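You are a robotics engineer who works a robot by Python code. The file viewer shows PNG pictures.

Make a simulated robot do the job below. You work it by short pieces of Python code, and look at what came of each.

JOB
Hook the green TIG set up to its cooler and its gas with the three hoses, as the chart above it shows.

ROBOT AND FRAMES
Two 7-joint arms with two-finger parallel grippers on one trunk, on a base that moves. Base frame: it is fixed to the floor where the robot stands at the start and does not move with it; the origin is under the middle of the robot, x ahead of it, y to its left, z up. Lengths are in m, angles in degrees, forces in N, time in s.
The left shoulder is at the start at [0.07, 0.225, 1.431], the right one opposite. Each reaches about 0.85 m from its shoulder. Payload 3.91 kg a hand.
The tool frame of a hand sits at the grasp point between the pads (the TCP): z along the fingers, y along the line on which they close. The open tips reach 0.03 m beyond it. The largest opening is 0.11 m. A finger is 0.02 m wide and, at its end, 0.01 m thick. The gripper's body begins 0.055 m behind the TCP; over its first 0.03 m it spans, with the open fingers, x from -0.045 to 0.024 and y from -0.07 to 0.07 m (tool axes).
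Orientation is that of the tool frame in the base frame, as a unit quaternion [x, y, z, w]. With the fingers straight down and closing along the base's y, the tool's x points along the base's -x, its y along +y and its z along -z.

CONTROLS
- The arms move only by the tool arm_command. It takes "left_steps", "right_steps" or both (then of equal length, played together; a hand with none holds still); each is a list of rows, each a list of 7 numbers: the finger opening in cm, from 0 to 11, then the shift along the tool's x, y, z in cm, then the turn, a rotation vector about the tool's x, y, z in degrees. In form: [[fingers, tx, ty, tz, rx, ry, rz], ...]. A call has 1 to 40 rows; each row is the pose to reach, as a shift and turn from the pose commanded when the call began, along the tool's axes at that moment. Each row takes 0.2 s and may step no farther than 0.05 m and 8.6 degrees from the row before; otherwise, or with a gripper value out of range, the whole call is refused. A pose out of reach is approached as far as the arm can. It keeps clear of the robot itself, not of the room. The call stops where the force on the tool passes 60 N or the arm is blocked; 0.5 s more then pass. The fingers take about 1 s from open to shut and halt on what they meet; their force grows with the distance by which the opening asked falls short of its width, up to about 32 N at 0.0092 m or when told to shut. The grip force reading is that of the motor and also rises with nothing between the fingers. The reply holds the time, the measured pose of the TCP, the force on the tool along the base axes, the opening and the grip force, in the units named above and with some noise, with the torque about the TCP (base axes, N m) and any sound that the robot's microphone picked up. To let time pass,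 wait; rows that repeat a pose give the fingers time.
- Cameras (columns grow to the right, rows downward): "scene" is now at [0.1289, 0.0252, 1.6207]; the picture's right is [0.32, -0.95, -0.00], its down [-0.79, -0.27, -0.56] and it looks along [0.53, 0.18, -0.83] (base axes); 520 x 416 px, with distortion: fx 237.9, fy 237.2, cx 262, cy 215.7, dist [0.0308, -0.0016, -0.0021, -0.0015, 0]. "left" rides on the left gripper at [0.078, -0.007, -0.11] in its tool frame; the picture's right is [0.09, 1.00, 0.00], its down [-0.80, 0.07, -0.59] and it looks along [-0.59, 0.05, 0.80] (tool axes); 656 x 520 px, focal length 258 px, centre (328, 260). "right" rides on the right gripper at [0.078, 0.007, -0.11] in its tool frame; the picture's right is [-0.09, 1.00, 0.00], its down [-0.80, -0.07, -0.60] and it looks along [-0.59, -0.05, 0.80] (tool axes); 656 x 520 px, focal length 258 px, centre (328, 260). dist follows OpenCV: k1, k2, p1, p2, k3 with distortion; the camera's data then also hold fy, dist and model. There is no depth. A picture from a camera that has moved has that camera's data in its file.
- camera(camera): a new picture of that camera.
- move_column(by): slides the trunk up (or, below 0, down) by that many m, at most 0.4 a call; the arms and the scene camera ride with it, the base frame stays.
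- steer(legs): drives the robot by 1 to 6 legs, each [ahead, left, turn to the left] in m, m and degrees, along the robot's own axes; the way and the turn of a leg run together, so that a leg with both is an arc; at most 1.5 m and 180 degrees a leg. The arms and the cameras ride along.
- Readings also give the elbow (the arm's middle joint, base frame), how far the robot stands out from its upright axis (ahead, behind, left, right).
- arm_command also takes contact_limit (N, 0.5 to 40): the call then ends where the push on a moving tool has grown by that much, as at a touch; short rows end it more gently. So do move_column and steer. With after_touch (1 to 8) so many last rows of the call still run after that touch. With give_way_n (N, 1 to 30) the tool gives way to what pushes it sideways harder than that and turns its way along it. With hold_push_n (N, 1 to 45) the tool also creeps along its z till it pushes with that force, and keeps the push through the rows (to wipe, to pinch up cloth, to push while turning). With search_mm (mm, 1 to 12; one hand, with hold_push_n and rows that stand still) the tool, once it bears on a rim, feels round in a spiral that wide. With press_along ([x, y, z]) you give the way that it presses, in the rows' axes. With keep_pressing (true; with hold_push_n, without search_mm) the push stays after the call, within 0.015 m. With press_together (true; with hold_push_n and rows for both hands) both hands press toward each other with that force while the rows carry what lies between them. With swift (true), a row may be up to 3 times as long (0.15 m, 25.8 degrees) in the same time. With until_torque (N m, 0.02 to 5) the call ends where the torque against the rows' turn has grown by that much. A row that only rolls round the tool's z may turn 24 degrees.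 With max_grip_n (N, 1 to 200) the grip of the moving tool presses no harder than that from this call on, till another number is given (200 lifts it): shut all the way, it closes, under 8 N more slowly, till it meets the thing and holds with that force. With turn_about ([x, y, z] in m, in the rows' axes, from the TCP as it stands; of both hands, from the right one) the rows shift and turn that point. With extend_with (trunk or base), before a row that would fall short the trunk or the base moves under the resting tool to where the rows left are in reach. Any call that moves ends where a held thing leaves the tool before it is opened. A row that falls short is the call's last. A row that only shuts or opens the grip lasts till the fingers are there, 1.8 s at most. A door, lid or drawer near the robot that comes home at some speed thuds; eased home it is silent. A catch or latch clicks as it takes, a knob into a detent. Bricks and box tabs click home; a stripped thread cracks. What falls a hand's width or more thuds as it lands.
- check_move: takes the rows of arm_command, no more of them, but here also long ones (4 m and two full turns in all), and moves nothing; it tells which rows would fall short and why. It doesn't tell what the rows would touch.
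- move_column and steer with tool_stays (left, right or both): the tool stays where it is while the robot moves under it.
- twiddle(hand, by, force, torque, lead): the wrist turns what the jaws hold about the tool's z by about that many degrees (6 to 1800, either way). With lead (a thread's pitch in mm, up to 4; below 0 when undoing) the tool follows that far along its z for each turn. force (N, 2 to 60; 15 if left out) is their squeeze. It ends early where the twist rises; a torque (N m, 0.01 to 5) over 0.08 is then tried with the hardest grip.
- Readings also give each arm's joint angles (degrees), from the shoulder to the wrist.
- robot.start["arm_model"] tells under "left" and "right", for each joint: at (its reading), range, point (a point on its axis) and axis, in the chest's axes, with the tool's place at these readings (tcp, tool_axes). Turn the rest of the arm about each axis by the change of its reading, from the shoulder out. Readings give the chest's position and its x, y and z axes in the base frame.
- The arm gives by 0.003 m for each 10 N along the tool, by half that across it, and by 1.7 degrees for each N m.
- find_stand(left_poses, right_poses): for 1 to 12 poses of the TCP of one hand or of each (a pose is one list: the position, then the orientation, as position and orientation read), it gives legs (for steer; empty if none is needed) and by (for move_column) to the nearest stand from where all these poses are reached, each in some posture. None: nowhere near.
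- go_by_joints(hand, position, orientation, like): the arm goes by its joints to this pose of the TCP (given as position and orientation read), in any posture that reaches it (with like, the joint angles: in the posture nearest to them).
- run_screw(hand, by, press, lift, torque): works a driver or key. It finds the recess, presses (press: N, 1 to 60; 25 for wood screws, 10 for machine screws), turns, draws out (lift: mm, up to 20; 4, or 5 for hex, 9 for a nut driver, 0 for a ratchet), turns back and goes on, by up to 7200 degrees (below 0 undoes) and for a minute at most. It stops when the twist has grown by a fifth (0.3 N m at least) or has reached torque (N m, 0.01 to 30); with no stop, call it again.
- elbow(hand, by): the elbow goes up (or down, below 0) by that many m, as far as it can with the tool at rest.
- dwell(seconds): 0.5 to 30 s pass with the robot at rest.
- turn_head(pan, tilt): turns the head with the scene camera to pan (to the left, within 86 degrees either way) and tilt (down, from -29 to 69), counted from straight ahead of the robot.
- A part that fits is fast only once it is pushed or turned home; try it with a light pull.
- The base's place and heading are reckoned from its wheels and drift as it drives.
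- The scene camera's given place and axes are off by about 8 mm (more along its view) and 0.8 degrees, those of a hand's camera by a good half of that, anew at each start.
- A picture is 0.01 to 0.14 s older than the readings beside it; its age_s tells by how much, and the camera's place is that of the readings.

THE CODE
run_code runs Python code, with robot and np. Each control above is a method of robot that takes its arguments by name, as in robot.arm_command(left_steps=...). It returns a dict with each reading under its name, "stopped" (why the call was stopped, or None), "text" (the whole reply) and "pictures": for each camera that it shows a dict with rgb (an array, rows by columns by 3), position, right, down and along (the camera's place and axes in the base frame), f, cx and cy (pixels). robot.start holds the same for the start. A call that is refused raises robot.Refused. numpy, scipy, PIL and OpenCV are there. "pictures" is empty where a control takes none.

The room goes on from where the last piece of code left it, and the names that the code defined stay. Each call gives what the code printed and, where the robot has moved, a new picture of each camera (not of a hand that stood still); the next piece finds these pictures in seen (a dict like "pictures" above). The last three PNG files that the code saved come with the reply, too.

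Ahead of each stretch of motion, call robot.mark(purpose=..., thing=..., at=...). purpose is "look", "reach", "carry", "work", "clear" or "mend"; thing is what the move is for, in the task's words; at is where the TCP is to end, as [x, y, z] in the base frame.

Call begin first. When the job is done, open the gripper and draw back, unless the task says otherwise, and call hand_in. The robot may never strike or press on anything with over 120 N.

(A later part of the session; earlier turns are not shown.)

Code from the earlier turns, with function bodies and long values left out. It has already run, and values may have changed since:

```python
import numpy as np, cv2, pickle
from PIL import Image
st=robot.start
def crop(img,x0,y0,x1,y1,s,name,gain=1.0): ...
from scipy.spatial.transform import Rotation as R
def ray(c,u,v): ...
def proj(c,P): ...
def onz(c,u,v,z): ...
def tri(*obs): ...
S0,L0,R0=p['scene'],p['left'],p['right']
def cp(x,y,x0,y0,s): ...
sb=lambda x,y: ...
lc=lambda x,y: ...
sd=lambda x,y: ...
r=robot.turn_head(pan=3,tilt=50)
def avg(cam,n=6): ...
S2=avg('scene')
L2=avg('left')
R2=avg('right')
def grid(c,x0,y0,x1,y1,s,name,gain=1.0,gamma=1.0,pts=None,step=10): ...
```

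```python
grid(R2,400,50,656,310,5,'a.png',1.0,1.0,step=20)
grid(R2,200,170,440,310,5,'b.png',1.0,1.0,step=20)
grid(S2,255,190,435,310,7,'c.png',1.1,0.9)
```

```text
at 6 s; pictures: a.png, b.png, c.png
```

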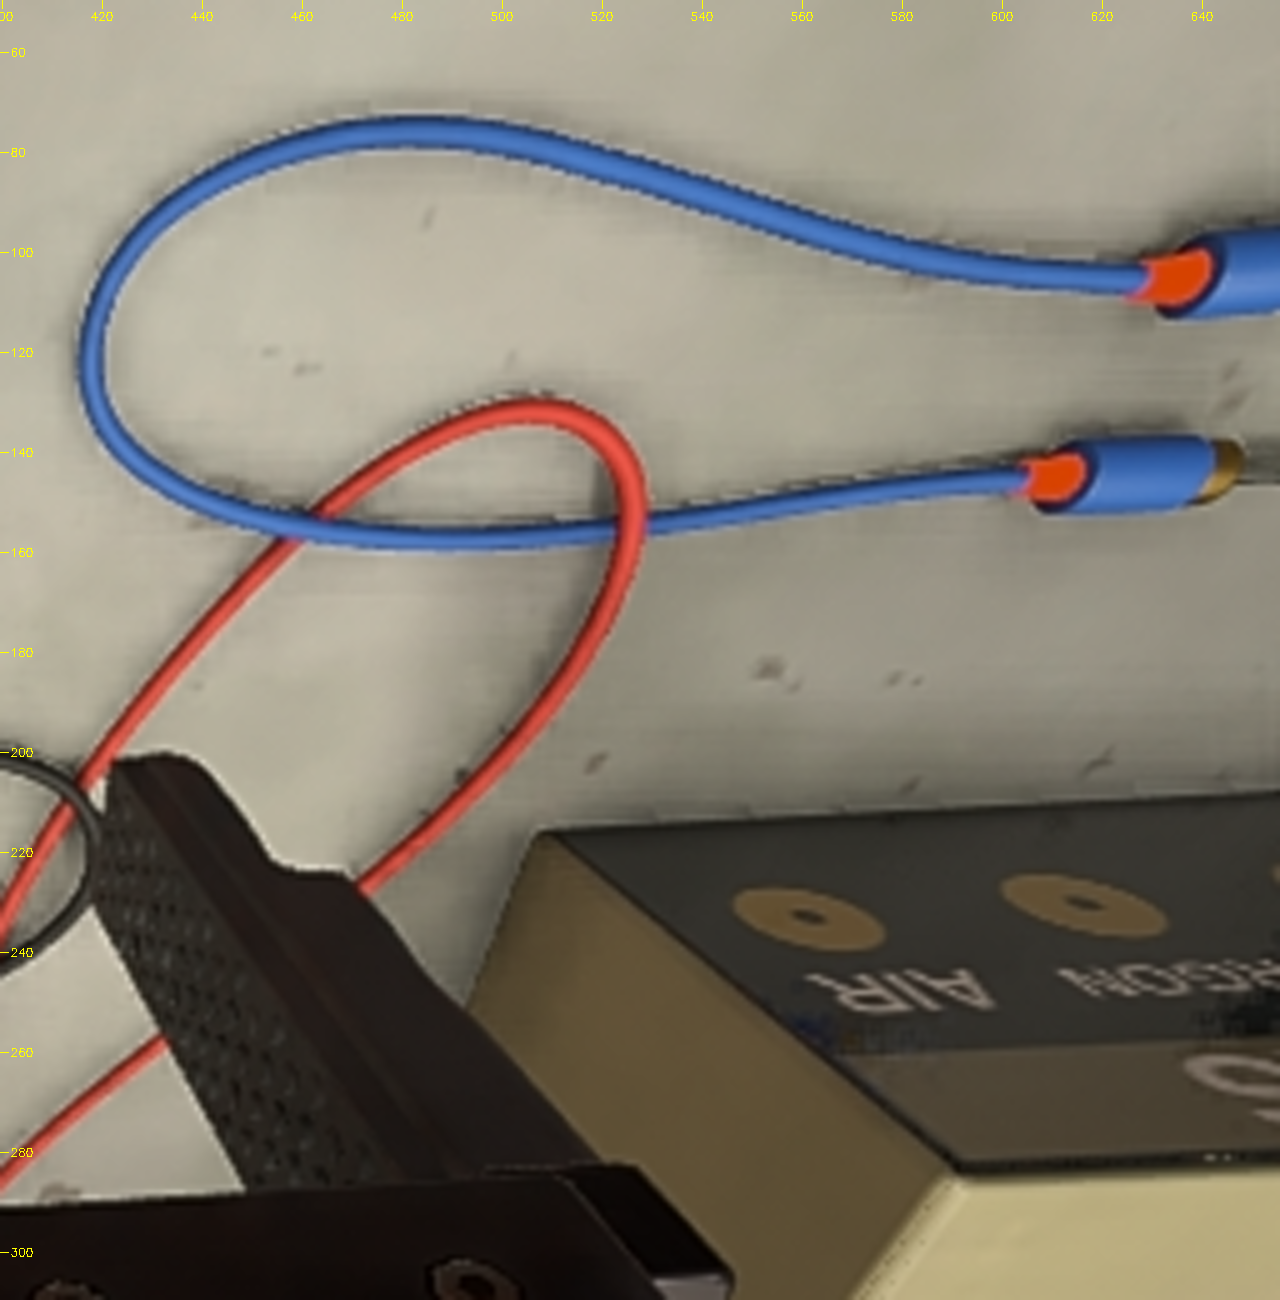

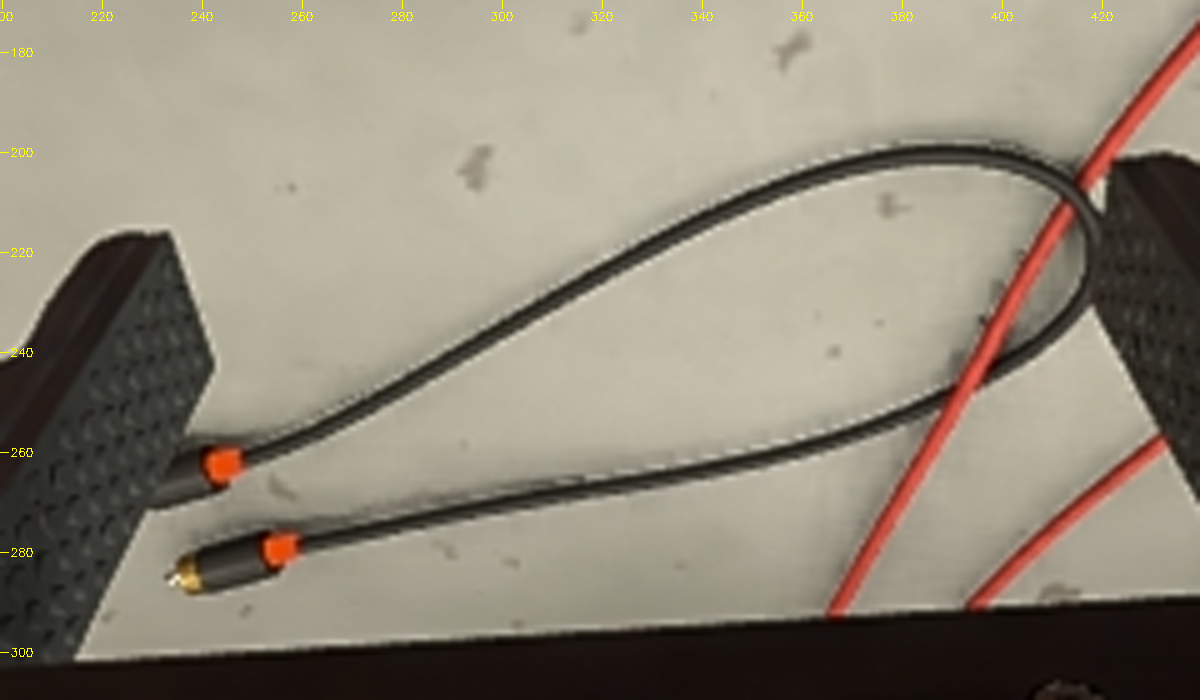

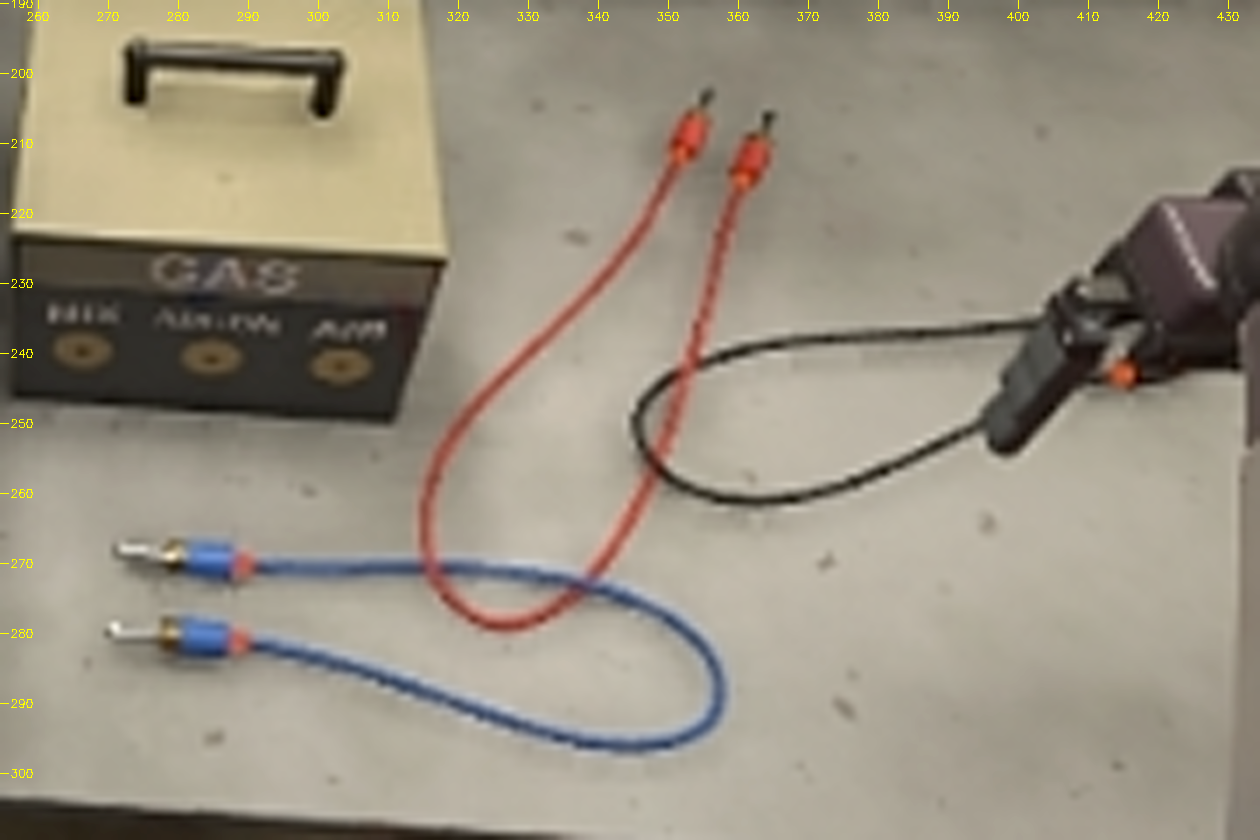

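```python
from scipy.optimize import least_squares
V={}  # name:(camdict,camname,stand)
OBS=[]
def addview(n,c,cam,stand): V[n]=(c,cam,stand)
def add(view,x0,y0,s,w=1.0,**kw):
    for k,(x,y) in kw.items():
        u,v=cp(x,y,x0,y0,s); OBS.append((view,k,u,v,w))
addview('S0',S0,'scene',0);addview('L0',L0,'left',0);addview('R0',R0,'right',0)
addview('S2',S2,'scene',1);addview('L2',L2,'left',1);addview('R2',R2,'right',1)
add('S2',160,135,6,tTFL=(60,237),tTFR=(531,258),tTBR=(552,81),cTFL=(81,586),cTFR=(490,629),cTBR=(540,373),cTBL=(187,338),cBFL=(167,769),cBFR=(506,803),
    ret=(237,735),flow=(403,751),gTFL=(581,531),gTFR=(953,552),gTBR=(930,326),gTBL=(601,311),gBFL=(581,669),gBFR=(908,691),mix=(641,631),argon=(751,637),air=(861,643),
    b2=(748,809),b1=(745,876),s1=(522,888),s2=(280,871),s3=(203,872),hfL=(236,463),ghL=(685,413),ghR=(848,424),thR=(393,154))
add('L2',0,130,4,cBFR=(657,233),cBFL=(1141,303),cTFR=(311,476),cTFL=(1058,560),flow=(731,301),ret=(982,336),gBFR=(166,374),air=(136,439),argon=(304,454),b1=(222,99),b2=(272,205),s1=(584,100),s2=(938,146),s3=(1049,148))
add('S0',85,80,6,cTFL=(48,457),cTBR=(533,365),cBFR=(466,761),cBFL=(212,664),cTBL=(187,336),ret=(235,637),flow=(360,684),gTFR=(845,609),gTBR=(958,413),gTBL=(670,336),gBFR=(866,754),argon=(709,664),air=(804,692),tTFR=(578,262),tTBR=(701,109),b2=(657,814),b1=(620,864),s1=(441,830),s2=(196,750),s3=(137,727),hfL=(229,382),ghL=(679,438),ghR=(818,477),thR=(514,148))
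add('L0',180,120,3,cBFR=(780,277),cBFL=(1093,324),cTFL=(1383,541),flow=(912,332),ret=(1069,357),gBFR=(364,368),gBFL=(672,400),gTFR=(337,527),gTFL=(741,564),air=(417,420),argon=(528,431),mix=(637,442),b1=(565,189),b2=(546,259),s1=(787,187),s2=(1016,220),s3=(1093,223))
add('R2',400,50,5,gBFR=(541,831),gTFR=(958,1174),air=(809,917),argon=(1084,904),b2=(1140,473),s4=(768,668))
add('R2',200,170,5,k1o=(224,465),k2o=(281,549),s5=(476,168),s6=(792,50))
add('S2',255,190,7,k1o=(1123,374),s4=(309,491),s5=(988,523),s6=(826,563),r1=(690,132),r2=(751,158))
add('R0',480,180,6,k1o=(480,357),k2o=(447,473),r2=(818,733),r1=(897,768))
add('S0',60,80,4,k1o=(1087,576),k2o=(1084,541),r2=(953,421),r1=(926,402))
add('S0',0,0,1,TFL=(59.5,202.5),TFR=(382.5,316.5))
add('S2',0,0,1,TFL=(121.5,295.5),TFR=(514,323))
add('L2',0,0,1,TFL=(407.5,139.5))
add('R0',0,0,1,TFR=(458,2))
add('R2',0,0,1,TFR=(-1,63))
CAMS=['scene','left','right']
CAL={k:np.zeros(6) for k in CAMS}; STAND={0:np.zeros(3),1:np.zeros(3)}; STP={0:np.array([0,0.]),1:np.array([0,0.5])}
REF=1
def fix(c,cam,stand=None,CAL_=None,ST_=None):
    e=(CAL_ or CAL)[cam]
    M=np.stack([c['right'],c['down'],c['along']],1)
    U,_,Vt=np.linalg.svd(M);M=U@Vt
    pos=np.array(c['position'])+M@e[:3]; M=M@R.from_rotvec(e[3:]).as_matrix()
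    if stand is not None and stand!=REF:
        s=(ST_ or STAND)[stand]; Q=R.from_rotvec([0,0,s[2]]).as_matrix(); o=np.r_[STP[stand],0]
        pos=Q@(pos-o)+o+np.r_[s[:2],0]; M=Q@M
    d=dict(c); d.update(position=pos,right=M[:,0],down=M[:,1],along=M[:,2]); return d
PT={}
def BA(extra=None,verbose=True):
    names=sorted({o[1] for o in OBS if sum(q[1]==o[1] for q in OBS)>1})
    for n in names:
        if n not in PT: PT[n]=tri(*[(fix(*V[o[0]]),o[2],o[3]) for o in OBS if o[1]==n])[0]
    sts=[s for s in STAND if s!=REF]; vs=list(V)
    x0=np.r_[np.concatenate([CAL[k] for k in CAMS]),np.concatenate([STAND[s] for s in sts]),np.zeros(6*len(vs)),np.concatenate([PT[n] for n in names])]
    a=18+3*len(sts); b=a+6*len(vs)
    byv={v:[o for o in OBS if o[0]==v and o[1] in names] for v in vs}
    def un(x):
        return {k:x[6*i:6*i+6] for i,k in enumerate(CAMS)},{s:x[18+3*i:21+3*i] for i,s in enumerate(sts)},{n:x[b+3*i:b+3+3*i] for i,n in enumerate(names)}
    def f(x,rep=False):
        C,S,P=un(x); res=[]
        for i,v in enumerate(vs):
            dv=x[a+6*i:a+6*i+6]
            if byv[v]:
                c=fix(*V[v],CAL_={V[v][1]:C[V[v][1]]+dv},ST_=S)
                uv=np.atleast_2d(proj(c,np.array([P[o[1]] for o in byv[v]])))
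                e=(uv-np.array([[o[2],o[3]] for o in byv[v]]))
                if rep:
                    print(v,'rms %.2f'%np.sqrt((e**2).mean()),[(o[1],np.round(q,1).tolist()) for o,q in zip(byv[v],e) if np.abs(q).max()>1.0],'dv',np.round(dv[:3]*1e3,1),np.round(np.degrees(dv[3:]),2))
                res.append((e*np.array([[o[4]] for o in byv[v]])/0.4).ravel())
            res.append(dv/np.r_[[0.0007]*3,[np.radians(0.12)]*3])
        for k in CAMS:
            sc=1 if k=='scene' else 0.55
            res.append(C[k]/(sc*np.r_[0.005,0.005,0.008,[np.radians(0.6)]*3]))
        for s in sts: res.append(S[s]/np.r_[0.006,0.006,np.radians(0.6)])
        tb=[P[n][2] for n in names if n in TABLE]
        res.append((np.array(tb)-np.mean(tb))/0.001)
        if extra: res.append(extra(P))
        return np.concatenate(res)
    sol=least_squares(f,x0,loss='soft_l1',f_scale=2,x_scale=0.01,max_nfev=25)
    C,S,P=un(sol.x); CAL.update(C);STAND.update(S);PT.update(P)
    if verbose:
        f(sol.x,True)
        for k in CAMS: print(k,np.round(CAL[k][:3]*1e3,1),np.round(np.degrees(CAL[k][3:]),2))
        for s in sts: print('stand',s,np.round(STAND[s][:2]*1e3,1),np.degrees(STAND[s][2]))
TABLE={'s1','s2','s3','s4','s5','s6','TFL','TFR'}
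import time;t=time.time()
BA();print(time.time()-t)
for n in sorted(PT): print(n,PT[n])
```

```text
S0 rms 2.26 [('cTBL', [-0.2, -8.1]), ('s2', [10.6, 2.5]), ('s3', [10.1, 3.8]), ('TFR', [-1.2, -0.3])] dv [0.2 0.2 0. ] [ 0.03  0.1  -0.08]
L0 rms 0.25 [] dv [ 0.2 -0.3  0.3] [ 0.01 -0.04  0.01]
R0 rms 0.08 [] dv [0.1 0.2 0.1] [-0.04 -0.13  0.07]
S2 rms 0.78 [('cTBL', [0.4, 6.0]), ('gBFL', [-1.1, 0.2])] dv [-0.2 -0.2 -0.2] [-0.02 -0.05  0.01]
L2 rms 0.25 [] dv [ 0.1  0.  -0.2] [ 0.02  0.07 -0.1 ]
R2 rms 0.17 [] dv [ 0.3  0.1 -0.2] [ 0.03  0.22 -0.26]
scene [  0.4   3.8 -10.5] [ 0.12  0.33 -0.27]
left [ 2.8 -4.8  1.9] [ 0.29  0.44 -0.18]
right [11.7  8.3 -3.8] [ 0.09  0.21 -0.68]
stand 0 [ 4.1 -2.4] -0.05608317212369538
5.720186471939087
TFL [0.4339 0.996  0.8208]
TFR [ 0.3992 -0.2954  0.8201]
air [0.6359 0.366  0.8861]
argon [0.6376 0.4356 0.8864]
b1 [0.4977 0.4384 0.8441]
b2 [0.5415 0.4347 0.8418]
cBFL [0.5592 0.7977 0.8326]
cBFR [0.5454 0.5851 0.83  ]
cTBL [0.6681 0.7538 1.0761]
cTBR [0.7212 0.5685 1.0317]
cTFL [0.5596 0.7975 1.0252]
cTFR [0.5459 0.5832 1.0232]
flow [0.5469 0.6422 0.8878]
gBFL [0.6532 0.5483 0.8153]
gBFR [0.6371 0.3289 0.8287]
gTBL [0.8226 0.5367 0.9884]
gTBR [0.8168 0.3224 0.9884]
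gTFL [0.6417 0.5417 0.9855]
gTFR [0.636  0.327  0.9842]
ghL [0.7298 0.4815 0.9919]
ghR [0.7256 0.3822 0.9921]
hfL [0.6425 0.731  1.033 ]
k1o [ 0.6833 -0.0875  0.8386]
k2o [ 0.7223 -0.0785  0.8375]
mix [0.6458 0.5079 0.8781]
r1 [0.8588 0.1213 0.8327]
r2 [0.8397 0.0862 0.8332]
ret [0.5541 0.7407 0.8883]
s1 [0.4909 0.5704 0.8269]
s2 [0.4971 0.7141 0.8285]
s3 [0.4942 0.7605 0.829 ]
s4 [0.5926 0.3798 0.8234]
s5 [0.5966 0.0078 0.8131]
s6 [0.5643 0.1047 0.8229]
tTBR [0.981  0.5771 1.0546]
tTFR [0.8056 0.5793 1.0468]
thR [0.8943 0.6754 1.0542]
at 6 s; pictures: none, as the robot has not moved
```

```python
OBS[:]=[o for o in OBS if not(o[0]=='S0' and o[1] in('s2','s3','cTBL'))]
PT.pop('cTBL')
BA()
for n in sorted(PT): print(n,PT[n])
F=lambda v:fix(*V[v])
ZT=np.mean([PT[n][2] for n in TABLE]);print('table',ZT)
s2a=lambda x,y,z:onz(F('S2'),*cp(x,y,160,135,6),z)
print('tig top',s2a(60,237,PT['tTFR'][2]),s2a(134,62,PT['tTFR'][2]))
print('cooler BL',s2a(187,338,PT['cTFL'][2]))
print('TIG bottom FL',onz(F('L2'),*cp(1275,699,0,130,4),ZT+0.003))
def plen(pts,z):
    P=np.array([onz(F('S2'),*cp(x,y,255,190,7),z) for x,y in pts]);return np.linalg.norm(np.diff(P,axis=0),axis=1).sum(),P
blue=[(255,567),(430,567),(520,573),(590,586),(660,611),(705,650),(721,690),(705,725),(670,742),(625,746),(560,735),(480,712),(380,676),(300,651),(250,643)]
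red=[(680,165),(640,228),(590,292),(520,357),(465,415),(435,470),(426,525),(437,580),(465,615),(503,627),(545,613),(590,577),(630,520),(665,450),(690,365),(715,275),(740,190)]
print('blue',plen(blue,ZT+.003)[0],'red',plen(red,ZT+.003)[0])
blk=[(243,462),(330,420),(480,340),(620,262),(760,195),(870,162),(950,154),(1030,166),(1080,198),(1094,250),(1075,310),(1020,358),(930,405),(800,447),(600,487),(400,526),(298,545)]
P=np.array([onz(F('R2'),*cp(x,y,200,170,5),ZT+.003) for x,y in blk]);print('black',np.linalg.norm(np.diff(P,axis=0),axis=1).sum())
```

```text
S0 rms 0.35 [('TFL', [-1.2, -1.0]), ('TFR', [-1.2, -0.2])] dv [0.2 0.2 0.1] [-0.01 -0.01  0.02]
L0 rms 0.20 [] dv [ 0.1 -0.1 -0.1] [-0.01 -0.04  0.02]
R0 rms 0.04 [] dv [ 0.1  0.2 -0.1] [-0.05  0.04  0.08]
S2 rms 0.23 [] dv [-0.2 -0.1 -0.2] [-0.    0.04 -0.01]
L2 rms 0.22 [] dv [-0.1 -0.1  0.2] [ 0.05  0.01 -0.01]
R2 rms 0.17 [] dv [-0. -0.  0.] [ 0.07 -0.06 -0.12]
scene [  3.6   0.4 -10.4] [-0.25  0.86  0.2 ]
left [-0.1 -4.5  7.8] [ 0.31 -0.27  0.09]
right [ 1.5  3.5 -5. ] [ 0.13 -0.18 -0.25]
stand 0 [-2.3 -5. ] -0.17553450890108477
TFL [0.4392 0.9876 0.8177]
TFR [ 0.3874 -0.3074  0.8179]
air [0.6351 0.3533 0.8816]
argon [0.6378 0.4233 0.8815]
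b1 [0.4974 0.4275 0.8389]
b2 [0.5411 0.4234 0.837 ]
cBFL [0.565  0.7886 0.8229]
cBFR [0.5476 0.5742 0.8229]
cTBR [0.7275 0.5568 1.0233]
cTFL [0.5657 0.7895 1.0172]
cTFR [0.5488 0.5726 1.017 ]
flow [0.5501 0.632  0.8805]
gBFL [0.6464 0.5309 0.8221]
gBFR [0.6357 0.3157 0.8243]
gTBL [0.8297 0.5234 0.9785]
gTBR [0.8189 0.3069 0.981 ]
gTFL [0.6416 0.5292 0.9816]
gTFR [0.6351 0.3149 0.9797]
ghL [0.734  0.4685 0.984 ]
ghR [0.7277 0.3683 0.9853]
hfL [0.6513 0.7229 1.0233]
k1o [ 0.6743 -0.1021  0.8369]
k2o [ 0.7132 -0.0937  0.836 ]
mix [0.6385 0.492  0.8839]
r1 [0.851  0.1039 0.8319]
r2 [0.8318 0.0694 0.8322]
ret [0.5589 0.7313 0.8798]
s1 [0.4925 0.5601 0.8206]
s2 [0.5009 0.7043 0.82  ]
s3 [0.4987 0.7513 0.8199]
s4 [0.5909 0.3664 0.82  ]
s5 [ 0.5856 -0.0035  0.8193]
s6 [0.5589 0.0916 0.8195]
tTBR [0.9925 0.5629 1.043 ]
tTFR [0.8136 0.5669 1.0373]
thR [0.9067 0.664  1.0424]
table 0.8193668679569809
tig top [0.8208 0.8628 1.0373] [1.009  0.8608 1.0373]
cooler BL [0.7549 0.7742 1.0172]
TIG bottom FL [0.8222 0.8632 0.8224]
blue 0.5189247091468895 red 0.7709053580759906
black 0.6302670917129937
at 6 s; pictures: none, as the robot has not moved
```

```python
def rd():
    return robot.camera(camera='scene')
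r=rd(); print(list(r.keys()))
def pose(r,h): return np.array(r[h+'_position']),R.from_quat(r[h+'_orientation'])
def drawbox(c,Pw,Rw,boxes,x0,y0,x1,y1,s,name,gain=1.6):
    im=cv2.resize(c['rgb'][y0:y1,x0:x1],None,fx=s,fy=s,interpolation=cv2.INTER_CUBIC).astype(float)
    im=np.clip(255*(np.clip(im*gain,0,255)/255)**0.7,0,255).astype(np.uint8).copy()
    for (lo,hi),col in boxes:
        C=np.array([[x,y,z] for x in(lo[0],hi[0]) for y in(lo[1],hi[1]) for z in(lo[2],hi[2])])
        uv=(proj(c,Pw+Rw.apply(C))-[x0,y0]+0.5)*s
        for i in range(8):
            for j in range(i):
                if bin(i^j).count('1')==1: cv2.line(im,tuple(uv[i].astype(int)),tuple(uv[j].astype(int)),col,1)
    Image.fromarray(im).save(name)
bx=[(((-0.045,-0.07,-0.085),(0.024,0.07,-0.055)),(0,255,0)),(((0.06,-0.03,-0.135),(0.10,0.016,-0.095)),(255,255,0)),(((-0.01,-0.065,-0.055),(0.01,-0.055,0.03)),(0,255,255)),(((-0.01,0.055,-0.055),(0.01,0.065,0.03)),(0,255,255))]
Pl,Rl=pose(st,'left')
drawbox(F('S0'),Pl+np.r_[STAND[0][:2],0],Rl,bx,90,60,210,215,7,'a.png')
Pl,Rl=pose(r,'left')
drawbox(F('S2'),Pl,Rl,bx,0,100,160,265,7,'b.png')
print('rail',[onz(F('S2'),*cp(x,y,160,135,6),ZT) for x,y in[(560,280),(1010,298)]])
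```

```text
['stopped', 'text', 'taken', 'pictures']
Traceback (most recent call last):
  File "code10", line 19, in <module>
    Pl,Rl=pose(r,'left')
          ~~~~^^^^^^^^^^
  File "code10", line 5, in pose
    def pose(r,h): return np.array(r[h+'_position']),R.from_quat(r[h+'_orientation'])
                                   ~^^^^^^^^^^^^^^^
KeyError: 'left_position'
at 6 s; pictures: a.png
```

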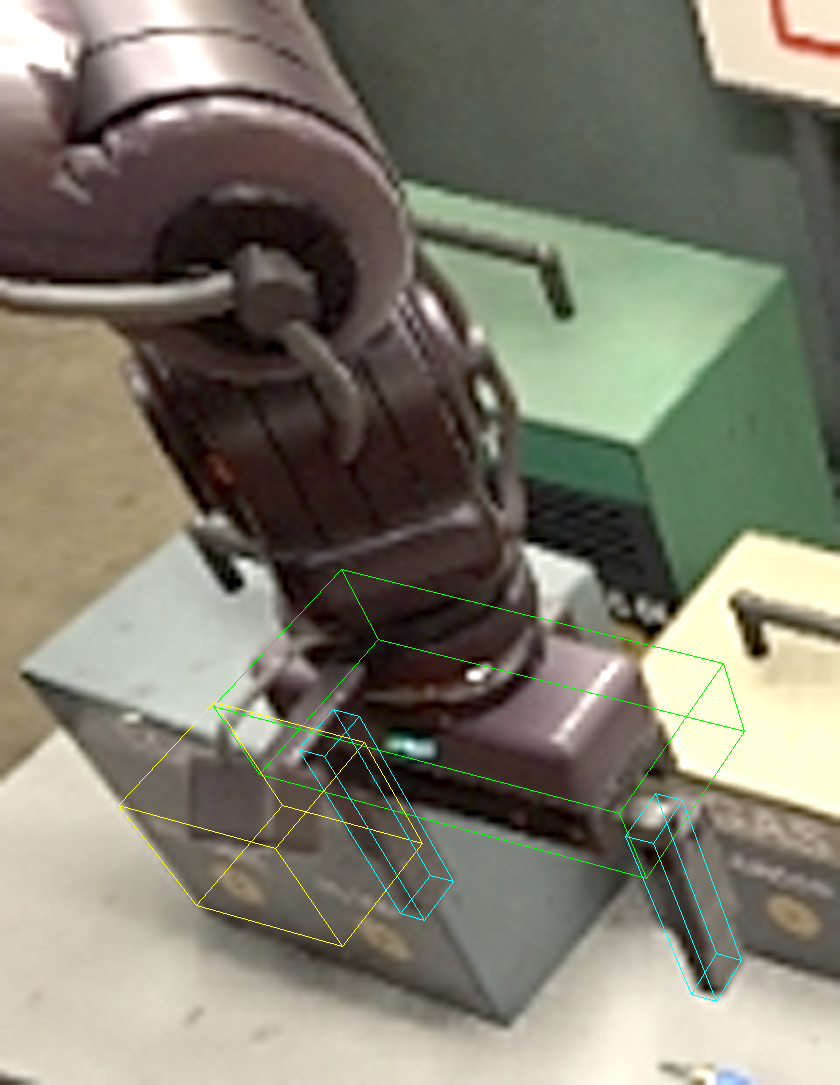

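```python
LAST={'left_position':[0.4361,0.8629,1.1664],'left_orientation':[0.007,1,0,0],'right_position':[0.5092,0.0545,1.0653],'right_orientation':[0.007,1,0.001,-0.001],
 'left_joint angles':[-40.5,118.9,27.7,111.1,-66.8,14.2,130.6],'right_joint angles':[21.4,14.5,16.4,82.4,22.4,-108.4,-42.0],'chest position':[0.0083,0.5056,1.4308],'chest axes':[[0.9999,-0.0134,-0.0037],[0.0134,0.9999,-0.0003],[0.0037,0.0003,1.0]],'left_opening':0.11,'right_opening':0.11}
bx[1]=(((0.070,-0.022,-0.132),(0.098,0.008,-0.104)),(255,255,0))
Pl,Rl=pose(LAST,'left')
drawbox(F('S2'),Pl,Rl,bx,0,100,160,265,7,'b.png')
print('rail',[onz(F('S2'),*cp(x,y,160,135,6),ZT) for x,y in[(560,280),(1010,298)]])
AM=st['arm_model']
def fk(h,q,allp=False):
    m=AM[h]; Rm=np.eye(3); t=np.zeros(3); pts=[]
    for i in range(7):
        a=np.array(m['axis'][i]);a=a/np.linalg.norm(a); pnt=np.array(m['point'][i])
        pts.append(Rm@pnt+t)
        Q=R.from_rotvec(a*np.radians(q[i]-m['at'][i])).as_matrix()
        t=t+Rm@(pnt-Q@pnt); Rm=Rm@Q
    P=Rm@np.array(m['tcp'])+t; M=Rm@np.array(m['tool_axes']).T
    return (P,M,np.array(pts)) if allp else (P,M)
for h in('left','right'):
    P,M,pts=fk(h,LAST[h+'_joint angles'],True); print(h,np.array(LAST['chest axes']).T@P+LAST['chest position'],np.linalg.norm(np.diff(np.r_[pts,[P]],axis=0),axis=1))
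grid(S2,380,170,520,416,4,'c.png',1.3,0.8,step=20)
```

```text
rail [array([1.0331, 0.5644, 0.8194]), array([1.0238, 0.1884, 0.8194])]
left [0.4331 0.8619 1.1699] [0.07   0.0901 0.2109 0.2857 0.075  0.055  0.135 ]
right [0.5064 0.0542 1.0671] [0.07   0.0901 0.2109 0.2857 0.0749 0.055  0.135 ]
at 6 s; pictures: b.png, c.png
```

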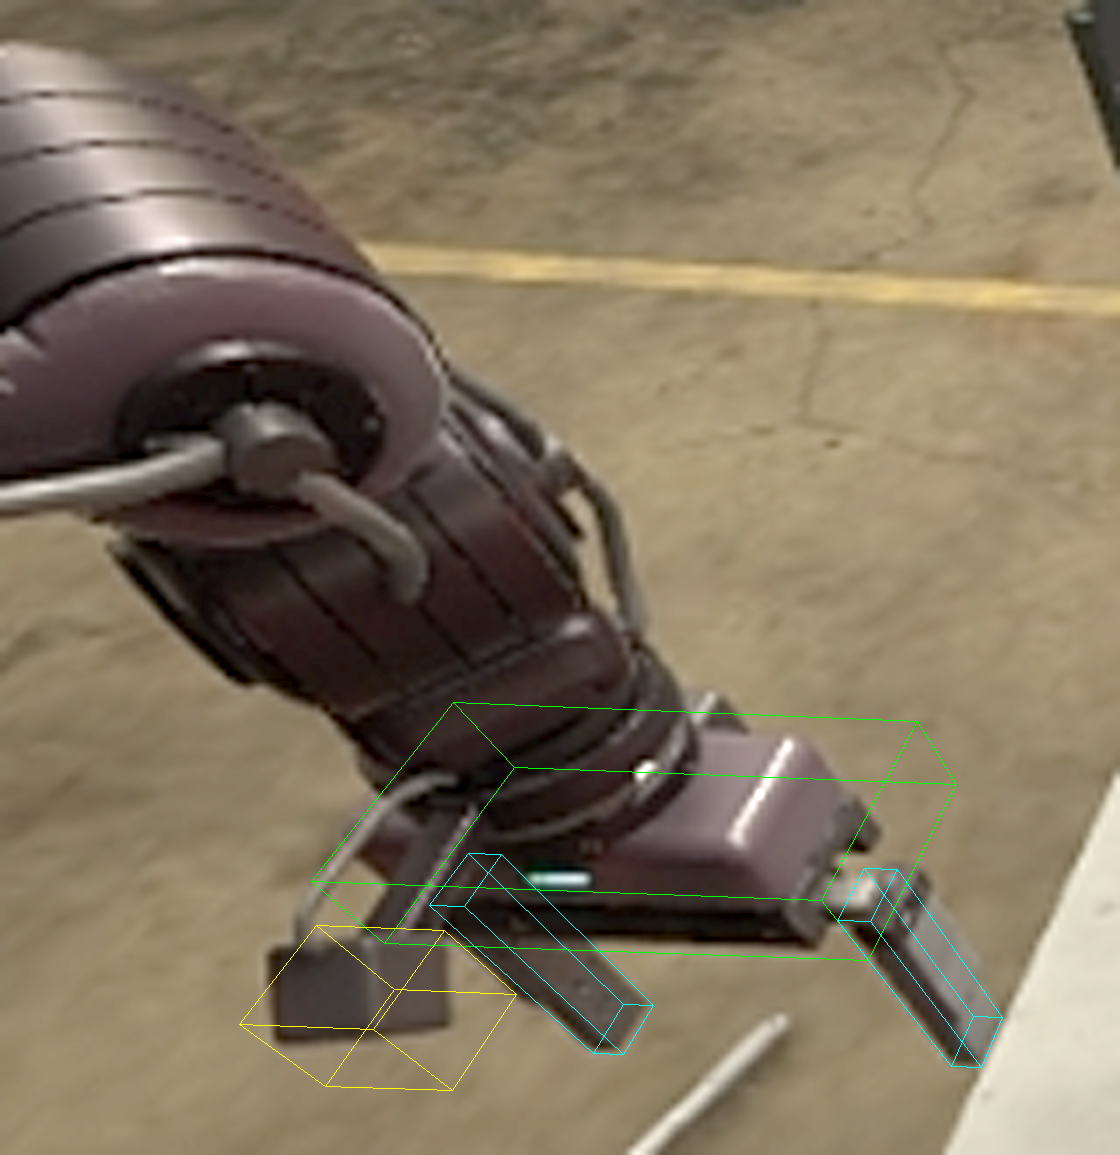

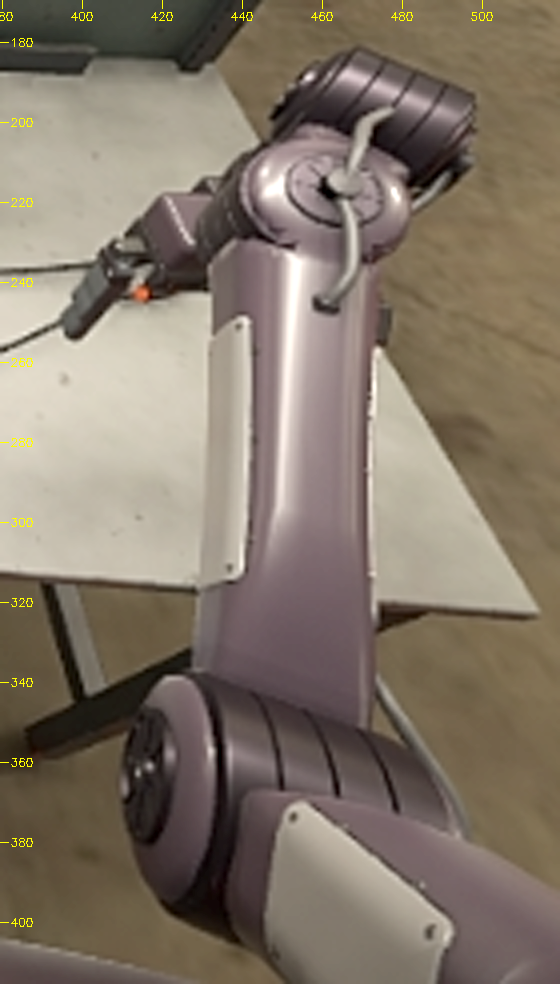

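```python
R0T=R.from_quat([0,1,0,0])
def ori(yaw=0,pitch=0,roll=0):
    # yaw: heading of the hand's forward (-x tool); pitch: fingers lean forward; roll about the forward axis (+ = wrist leans to the right)
    return R.from_euler('z',yaw,degrees=True)*R.from_euler('x',roll,degrees=True)*R.from_euler('y',-pitch,degrees=True)*R0T
print(ori(0,20,0).as_matrix(), ori(0,20,-40).as_matrix())
def ik(h,P,Rw,chest,hd=0,q0=None,n=6,seed=0):
    Q=R.from_euler('z',hd,degrees=True); Pl=Q.inv().apply(np.array(P)-chest); Ml=(Q.inv()*Rw).as_matrix()
    rg=np.array(AM[h]['range']); rng=np.random.default_rng(seed); out=[]
    mid=rg.mean(1); half=(rg[:,1]-rg[:,0])/2
    for i in range(n):
        s=np.array(q0,float) if (q0 is not None and i==0) else mid+half*rng.uniform(-.6,.6,7)
        def f(q):
            p_,M=fk(h,q); return np.r_[(p_-Pl)*1000,R.from_matrix(M@Ml.T).as_rotvec()*300,0.5*((q-mid)/half)**3]
        so=least_squares(f,np.clip(s,rg[:,0]+1,rg[:,1]-1),bounds=(rg[:,0],rg[:,1]),max_nfev=40)
        e=np.linalg.norm(so.fun[:6]); out.append((round(e,1),so.cost,so.x))
    out.sort(key=lambda a:a[1]); q=out[0][2]
    pts=Q.apply(fk(h,q,True)[2])+chest
    return out[0][0],np.round(q),pts[3],pts[4]
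def tcp(G,Rw,g=0.025): return np.array(G)-Rw.apply([0,0,g])
t=time.time()
for name,h,G,Rw,chest in [
 ('r1','right',[.851,.104,.83],ori(-33,30),[.17,.33,1.35]),
 ('r1','right',[.851,.104,.83],ori(-33,30),[.17,.40,1.30]),
 ('lift','right',[.55,.8,1.4],ori(0,60),[.17,.7,1.35]),
 ('ret','right',[.49,.735,.88],ori(-4.6,30),[.17,.7,1.35]),
 ('wout','right',[.795,.715,.88],ori(-1.5,20),[.17,.7,1.35]),
 ('gasin','right',[.795,.62,.88],ori(-1.5,20),[.17,.7,1.35]),
 ('k1','right',[.67,-.125,.83],ori(-100,20),[.17,.33,1.35]),
 ('argon','right',[.61,.423,.88],ori(-1.5,20),[.17,.45,1.35]),
 ('handle','left',[.65,.675,1.035],ori(-90,0),[.17,.7,1.35]),
 ('win','left',[.795,.81,.88],ori(-1.5,25,-40),[.17,.6,1.35]),
 ('b1','left',[.497,.43,.83],ori(90,25),[.17,.45,1.35]),
 ]:
    print(name,*ik(h,tcp(G,Rw),Rw,np.array(chest),q0=LAST[h+'_joint angles'],n=3))
print(time.time()-t)
```

```text
[[-0.9397  0.      0.342 ]
 [ 0.      1.      0.    ]
 [-0.342   0.     -0.9397]] [[-0.9397  0.      0.342 ]
 [-0.2198  0.766  -0.604 ]
 [-0.262  -0.6428 -0.7198]]
r1 0.0 [ 40.  12. -41.  44. -10. -57.  75.] [0.4381 0.0568 1.1341] [0.6986 0.1305 1.0429]
r1 0.0 [ 38.  21. -32.  56. -22. -61.  77.] [0.4226 0.0765 1.0871] [0.7    0.1257 1.0398]
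lift 85.9 [  63.   -5.  -58.  121.    0. -115.   58.] [0.505  0.5201 1.2269] [0.432  0.7236 1.4137]
ret 0.0 [ 32.  21. -96. 109.  11. -90.  89.] [0.3847 0.3863 1.1052] [0.3756 0.669  1.0652]
wout 0.0 [ 46.  -2. -46.  48. -39. -63.  81.] [0.4592 0.5005 1.1521] [0.698  0.6517 1.1106]
gasin 0.0 [ 39.   9. -38.  60. -45. -64.  78.] [0.4354 0.439  1.1294] [0.6948 0.557  1.1083]
k1 0.0 [ 20.  14.  -2.  62.  45. -82.  53.] [0.3542 0.0309 1.0845] [0.6326 0.0028 1.0263]
argon 0.0 [  9.  14. -42. 101. -23. -83.  68.] [0.2963 0.163  1.0625] [0.5056 0.3566 1.0813]
handle 0.0 [ 103.    3. -113.   81.  -70.   16.   78.] [0.529  0.9227 1.4119] [0.6291 0.6708 1.322 ]
win 0.0 [ 45.  41. -61.  58. -42.  13.  98.] [0.4111 1.0087 1.1913] [0.675  0.9675 1.09  ]
b1 0.0 [  19.   -1.  -73.   77.   28. -110.  130.] [0.3394 0.6525 1.0695] [0.4426 0.3906 1.0208]
8.221179962158203
at 6 s; pictures: none, as the robot has not moved
```

```python
grid(S2,110,280,430,416,4,'a.png',2.0,0.7,step=20)
grid(L2,100,0,440,160,4,'b.png',3.0,0.7,step=20)
print('left foot',onz(F('S2'),190,344,0.0),'right foot',onz(F('S2'),387,357,0.0))
for z in(0.15,0.25,0.35): print('base front',z,onz(F('S2'),258,383,z),onz(F('L2'),245,25,z),onz(F('L2'),195,17,z),onz(F('L2'),275,5,z))
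print('leg L2',onz(F('L2'),352,105,0.0))
```

```text
left foot [0.4504 0.9352 0.    ] right foot [ 0.415  -0.2492  0.    ]
base front 0.15 [0.254  0.5122 0.15  ] [0.2576 0.5764 0.15  ] [0.2495 0.4196 0.15  ] [0.2041 0.6755 0.15  ]
base front 0.25 [0.246  0.5116 0.25  ] [0.2668 0.6014 0.25  ] [0.2595 0.4585 0.25  ] [0.2181 0.6916 0.25  ]
base front 0.35 [0.238 0.511 0.35 ] [0.276  0.6263 0.35  ] [0.2694 0.4975 0.35  ] [0.232  0.7077 0.35  ]
leg L2 [0.4668 0.9613 0.    ]
at 6 s; pictures: a.png, b.png
```

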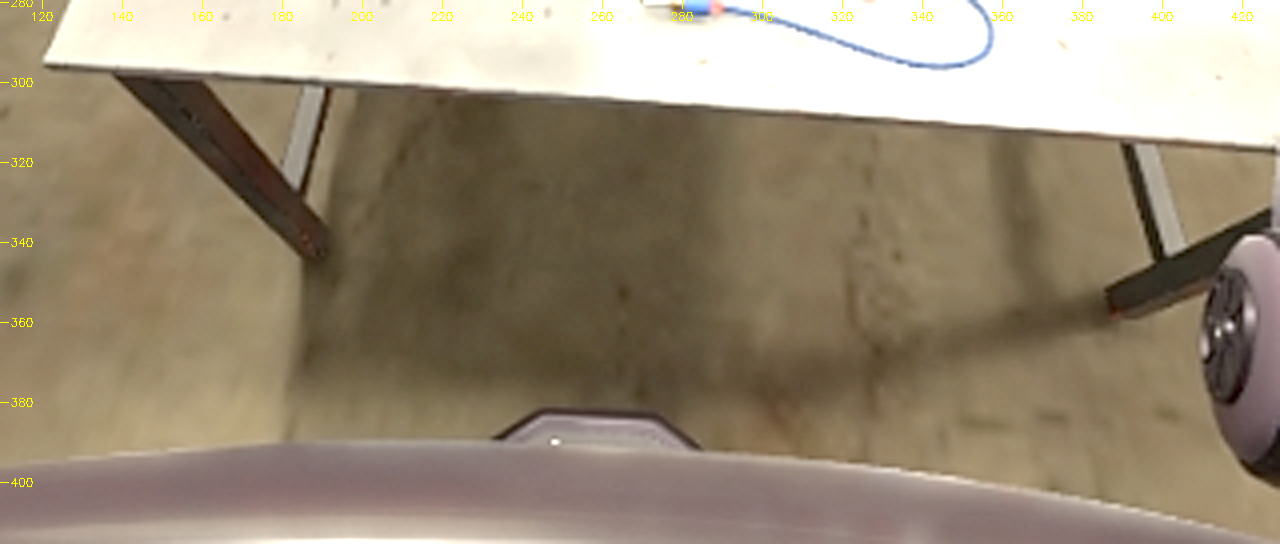

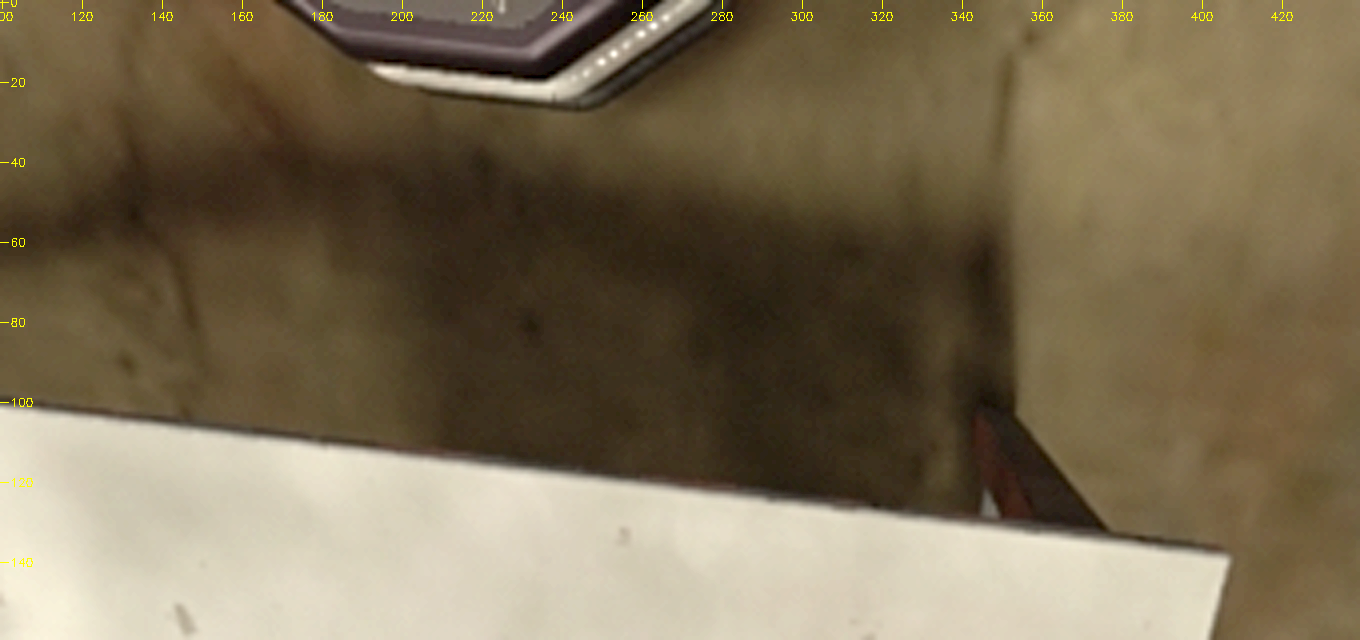

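```python
from scipy.spatial.transform import Slerp
from scipy.interpolate import PchipInterpolator
def upd(r,h=None,full=False):
    for k,v in r.items():
        if k not in('pictures','text'): LAST[k]=v
    if full: print(r['text']); return r
    known=('clock','left_','right_','trunk','robot x','stands','chest','head')
    ex=[l for l in r['text'].split('\n') if not l.startswith(known)]
    for k in ([h] if h else ['left','right']):
        print(k,'t',r['clock'],'P',r[k+'_position'],'ypr',np.round(ypr(R.from_quat(r[k+'_orientation'])),1),'F',r[k+'_wrist_force'],'T',r[k+'_wrist_torque'],'open',r[k+'_opening'],'grip',r[k+'_grip_force'],'q',r[k+'_joint angles'],'elb',r[k+'_elbow'])
    print('base',r['robot x, y, heading'],'chest z',r['chest position'][2],'stopped',r['stopped'],*ex)
    return r
def ypr(Rw):
    a=(Rw*R0T.inv()).as_euler('ZXY',degrees=True); return np.array([a[0],-a[2],a[1]])
def cur(h): return pose(LAST,h)
def path(h,wps,op0=None,v=0.04,w=7.5,n=None,start=None,ease=True):
    """wps: list of (P,R,opening cm). smooth rows through them, relative to the present pose"""
    P0,Rc=start or cur(h)
    if op0 is None: op0=OPEN[h]
    Ps=np.array([P0]+[q[0] for q in wps]); Rs=[Rc]+[q[1] for q in wps]; Os=np.array([op0]+[q[2] for q in wps],float)
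    d=[max(np.linalg.norm(Ps[i+1]-Ps[i])/v,np.degrees((Rs[i].inv()*Rs[i+1]).magnitude())/w,1e-3) for i in range(len(wps))]
    s=np.r_[0,np.cumsum(d)]
    fP=PchipInterpolator(s,Ps) if len(wps)>1 else (lambda t:Ps[0]+(Ps[1]-Ps[0])*t/s[-1])
    fR=Slerp(s,R.concatenate(Rs))
    N=n or max(1,int(np.ceil(s[-1]))+(1 if ease and s[-1]>2 else 0))
    while True:
        u=np.arange(1,N+1)/N
        if ease and N>3:
            vel=np.ones(N); vel[0]=0.55; vel[-1]=0.45; u=np.cumsum(vel)/vel.sum()
        T=np.clip(u*s[-1],0,s[-1]); rows=[]; ok=True; pp,pr=P0,Rc
        for t in T:
            P=np.array(fP(t)); Q=fR(t)
            if np.linalg.norm(P-pp)>0.049 or np.degrees((pr.inv()*Q).magnitude())>8.4: ok=False
            pp,pr=P,Q
            rows.append([float(np.interp(t,s,Os))]+(Rc.inv().apply(P-P0)*100).tolist()+(Rc.inv()*Q).as_rotvec(degrees=True).tolist())
        if ok: return rows
        N+=1
OPEN={'left':11.0,'right':11.0}
def cmd(h,rows,**kw):
    r=robot.arm_command(**{h+'_steps':rows},**kw); OPEN[h]=rows[-1][0]; return upd(r,h)
def chk(h,rows):
    print(len(rows),'rows:',robot.check_move(**{h+'_steps':rows})['text'])
def both(lw,rw,**kw):
    a=path('left',lw);b=path('right',rw);n=max(len(a),len(b))
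    return path('left',lw,n=n),path('right',rw,n=n)
robot.mark(purpose="reach",thing="red hose",at=[0.66,-0.11,1.065])
r=upd(robot.steer(legs=[[0.152,-0.168,0.6]]))
S3=avg('scene');L3=avg('left');R3=avg('right')
grid(L3,200,180,520,320,4,'a.png',2.2,0.7,step=20)
grid(S3,130,120,290,290,6,'b.png',1.3,0.8)
```

```text
left t 8.3 P [0.5862, 0.6953, 1.1679] ypr [-0.2 -0.1 -0. ] F [-0.5, -0.4, 0.8] T [0.01, 0.0, 0.0] open 0.1098 grip 0.0 q [-40.5, 118.8, 27.7, 111.2, -66.9, 14.2, 130.6] elb [0.3391, 0.8197, 1.5355]
right t 8.3 P [0.6665, -0.1106, 1.0636] ypr [-0.2 -0.2 -0. ] F [0.0, 0.0, 0.0] T [0.03, 0.01, -0.01] open 0.1099 grip 0.1 q [21.4, 14.5, 16.4, 82.5, 22.4, -108.5, -42.0] elb [0.3438, 0.03, 1.1686]
base [0.1514, 0.3354, -0.0] chest z 1.4291 stopped None
at 8 s; pictures: scene, right, left, a.png, b.png
```

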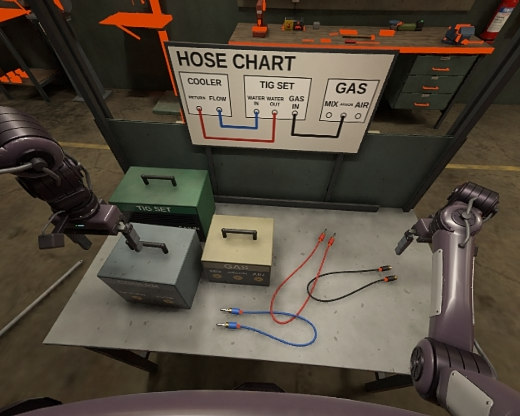

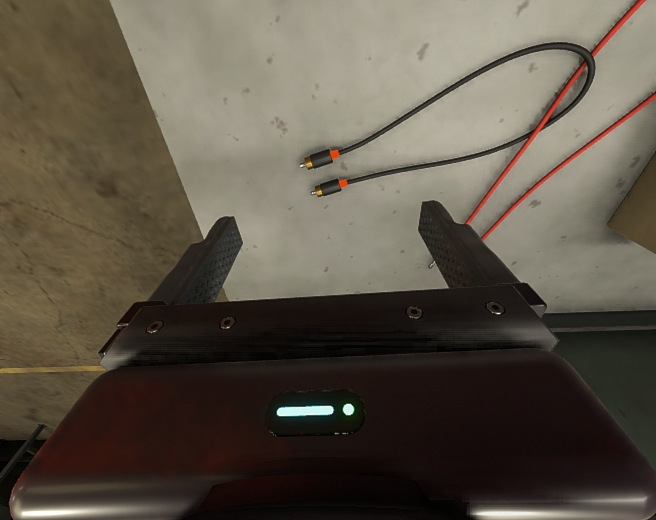

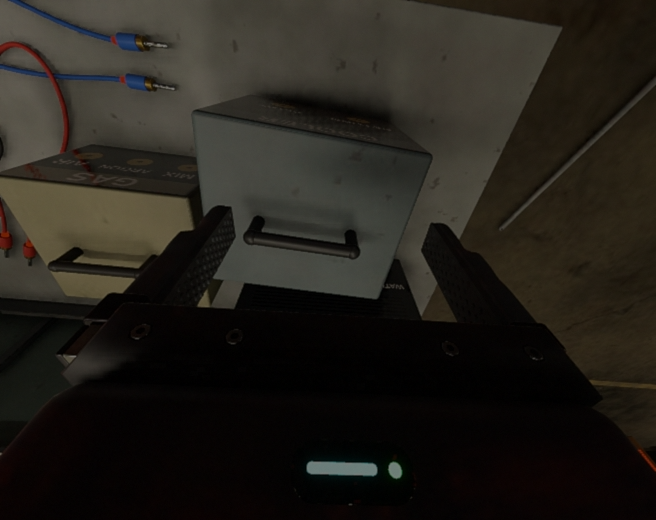

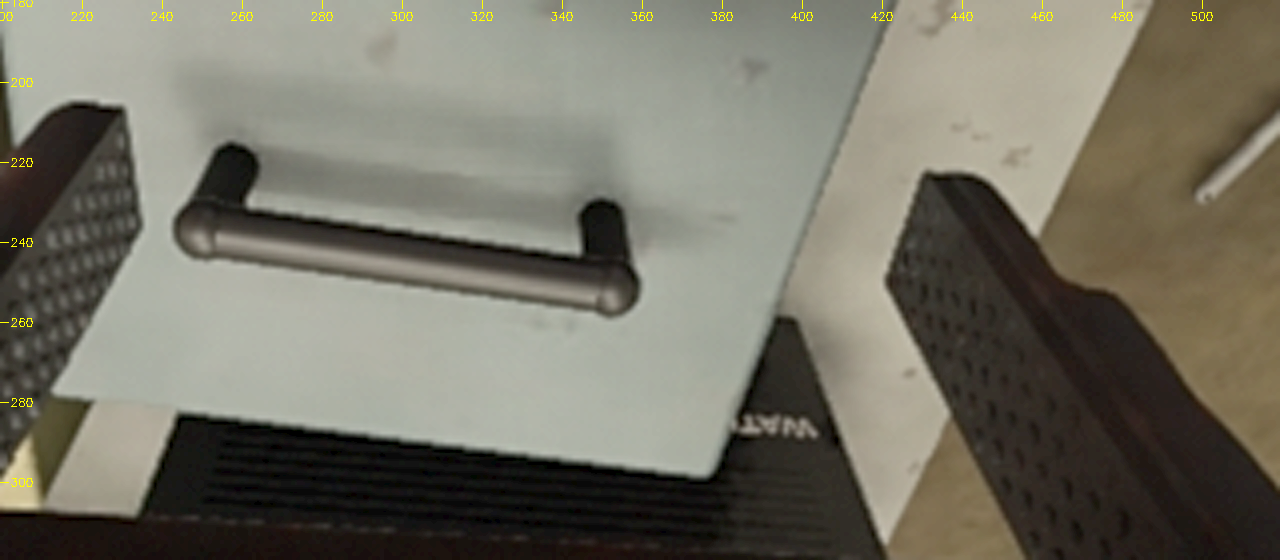

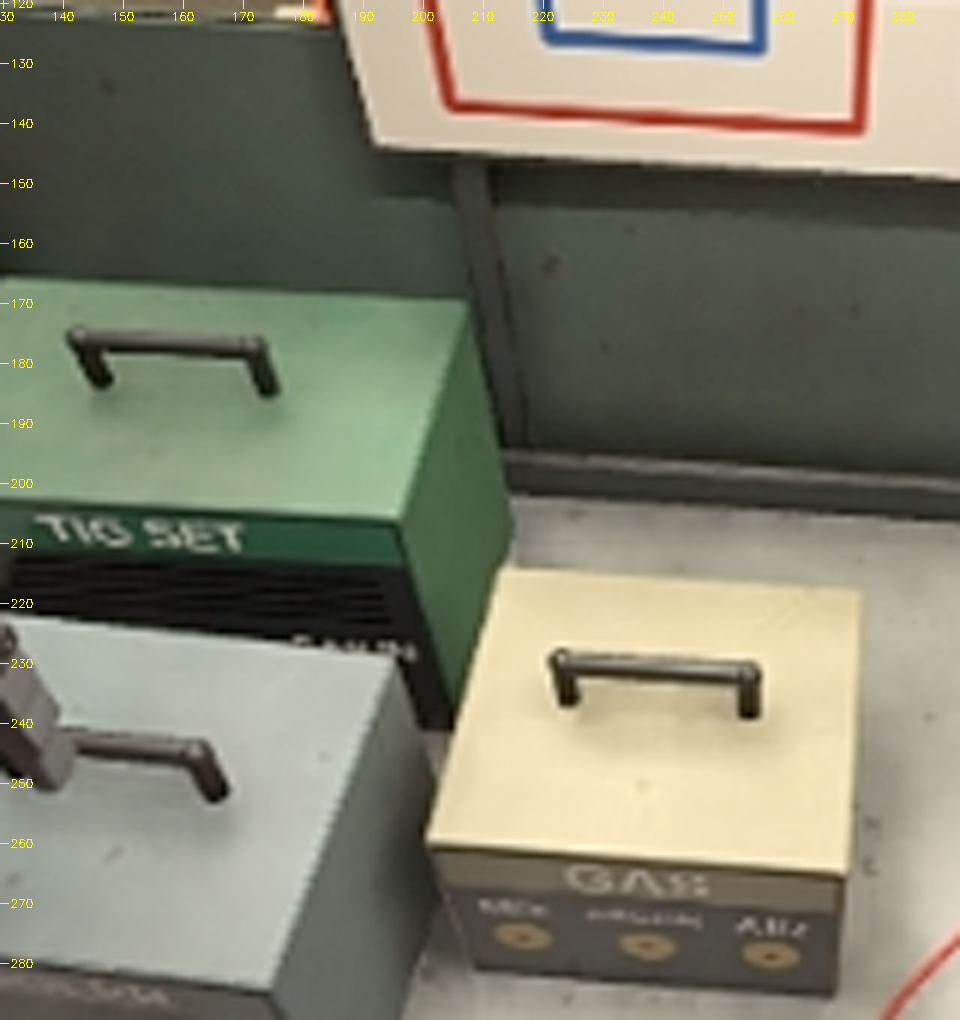

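```python
grid(R3,260,0,656,290,3,'a.png',1.0,1.0,step=20)
grid(L3,0,10,440,300,3,'b.png',2.0,0.7,step=20)
grid(S3,200,215,410,355,6,'c.png',1.1,0.9)
```

```text
at 8 s; pictures: a.png, b.png, c.png
```

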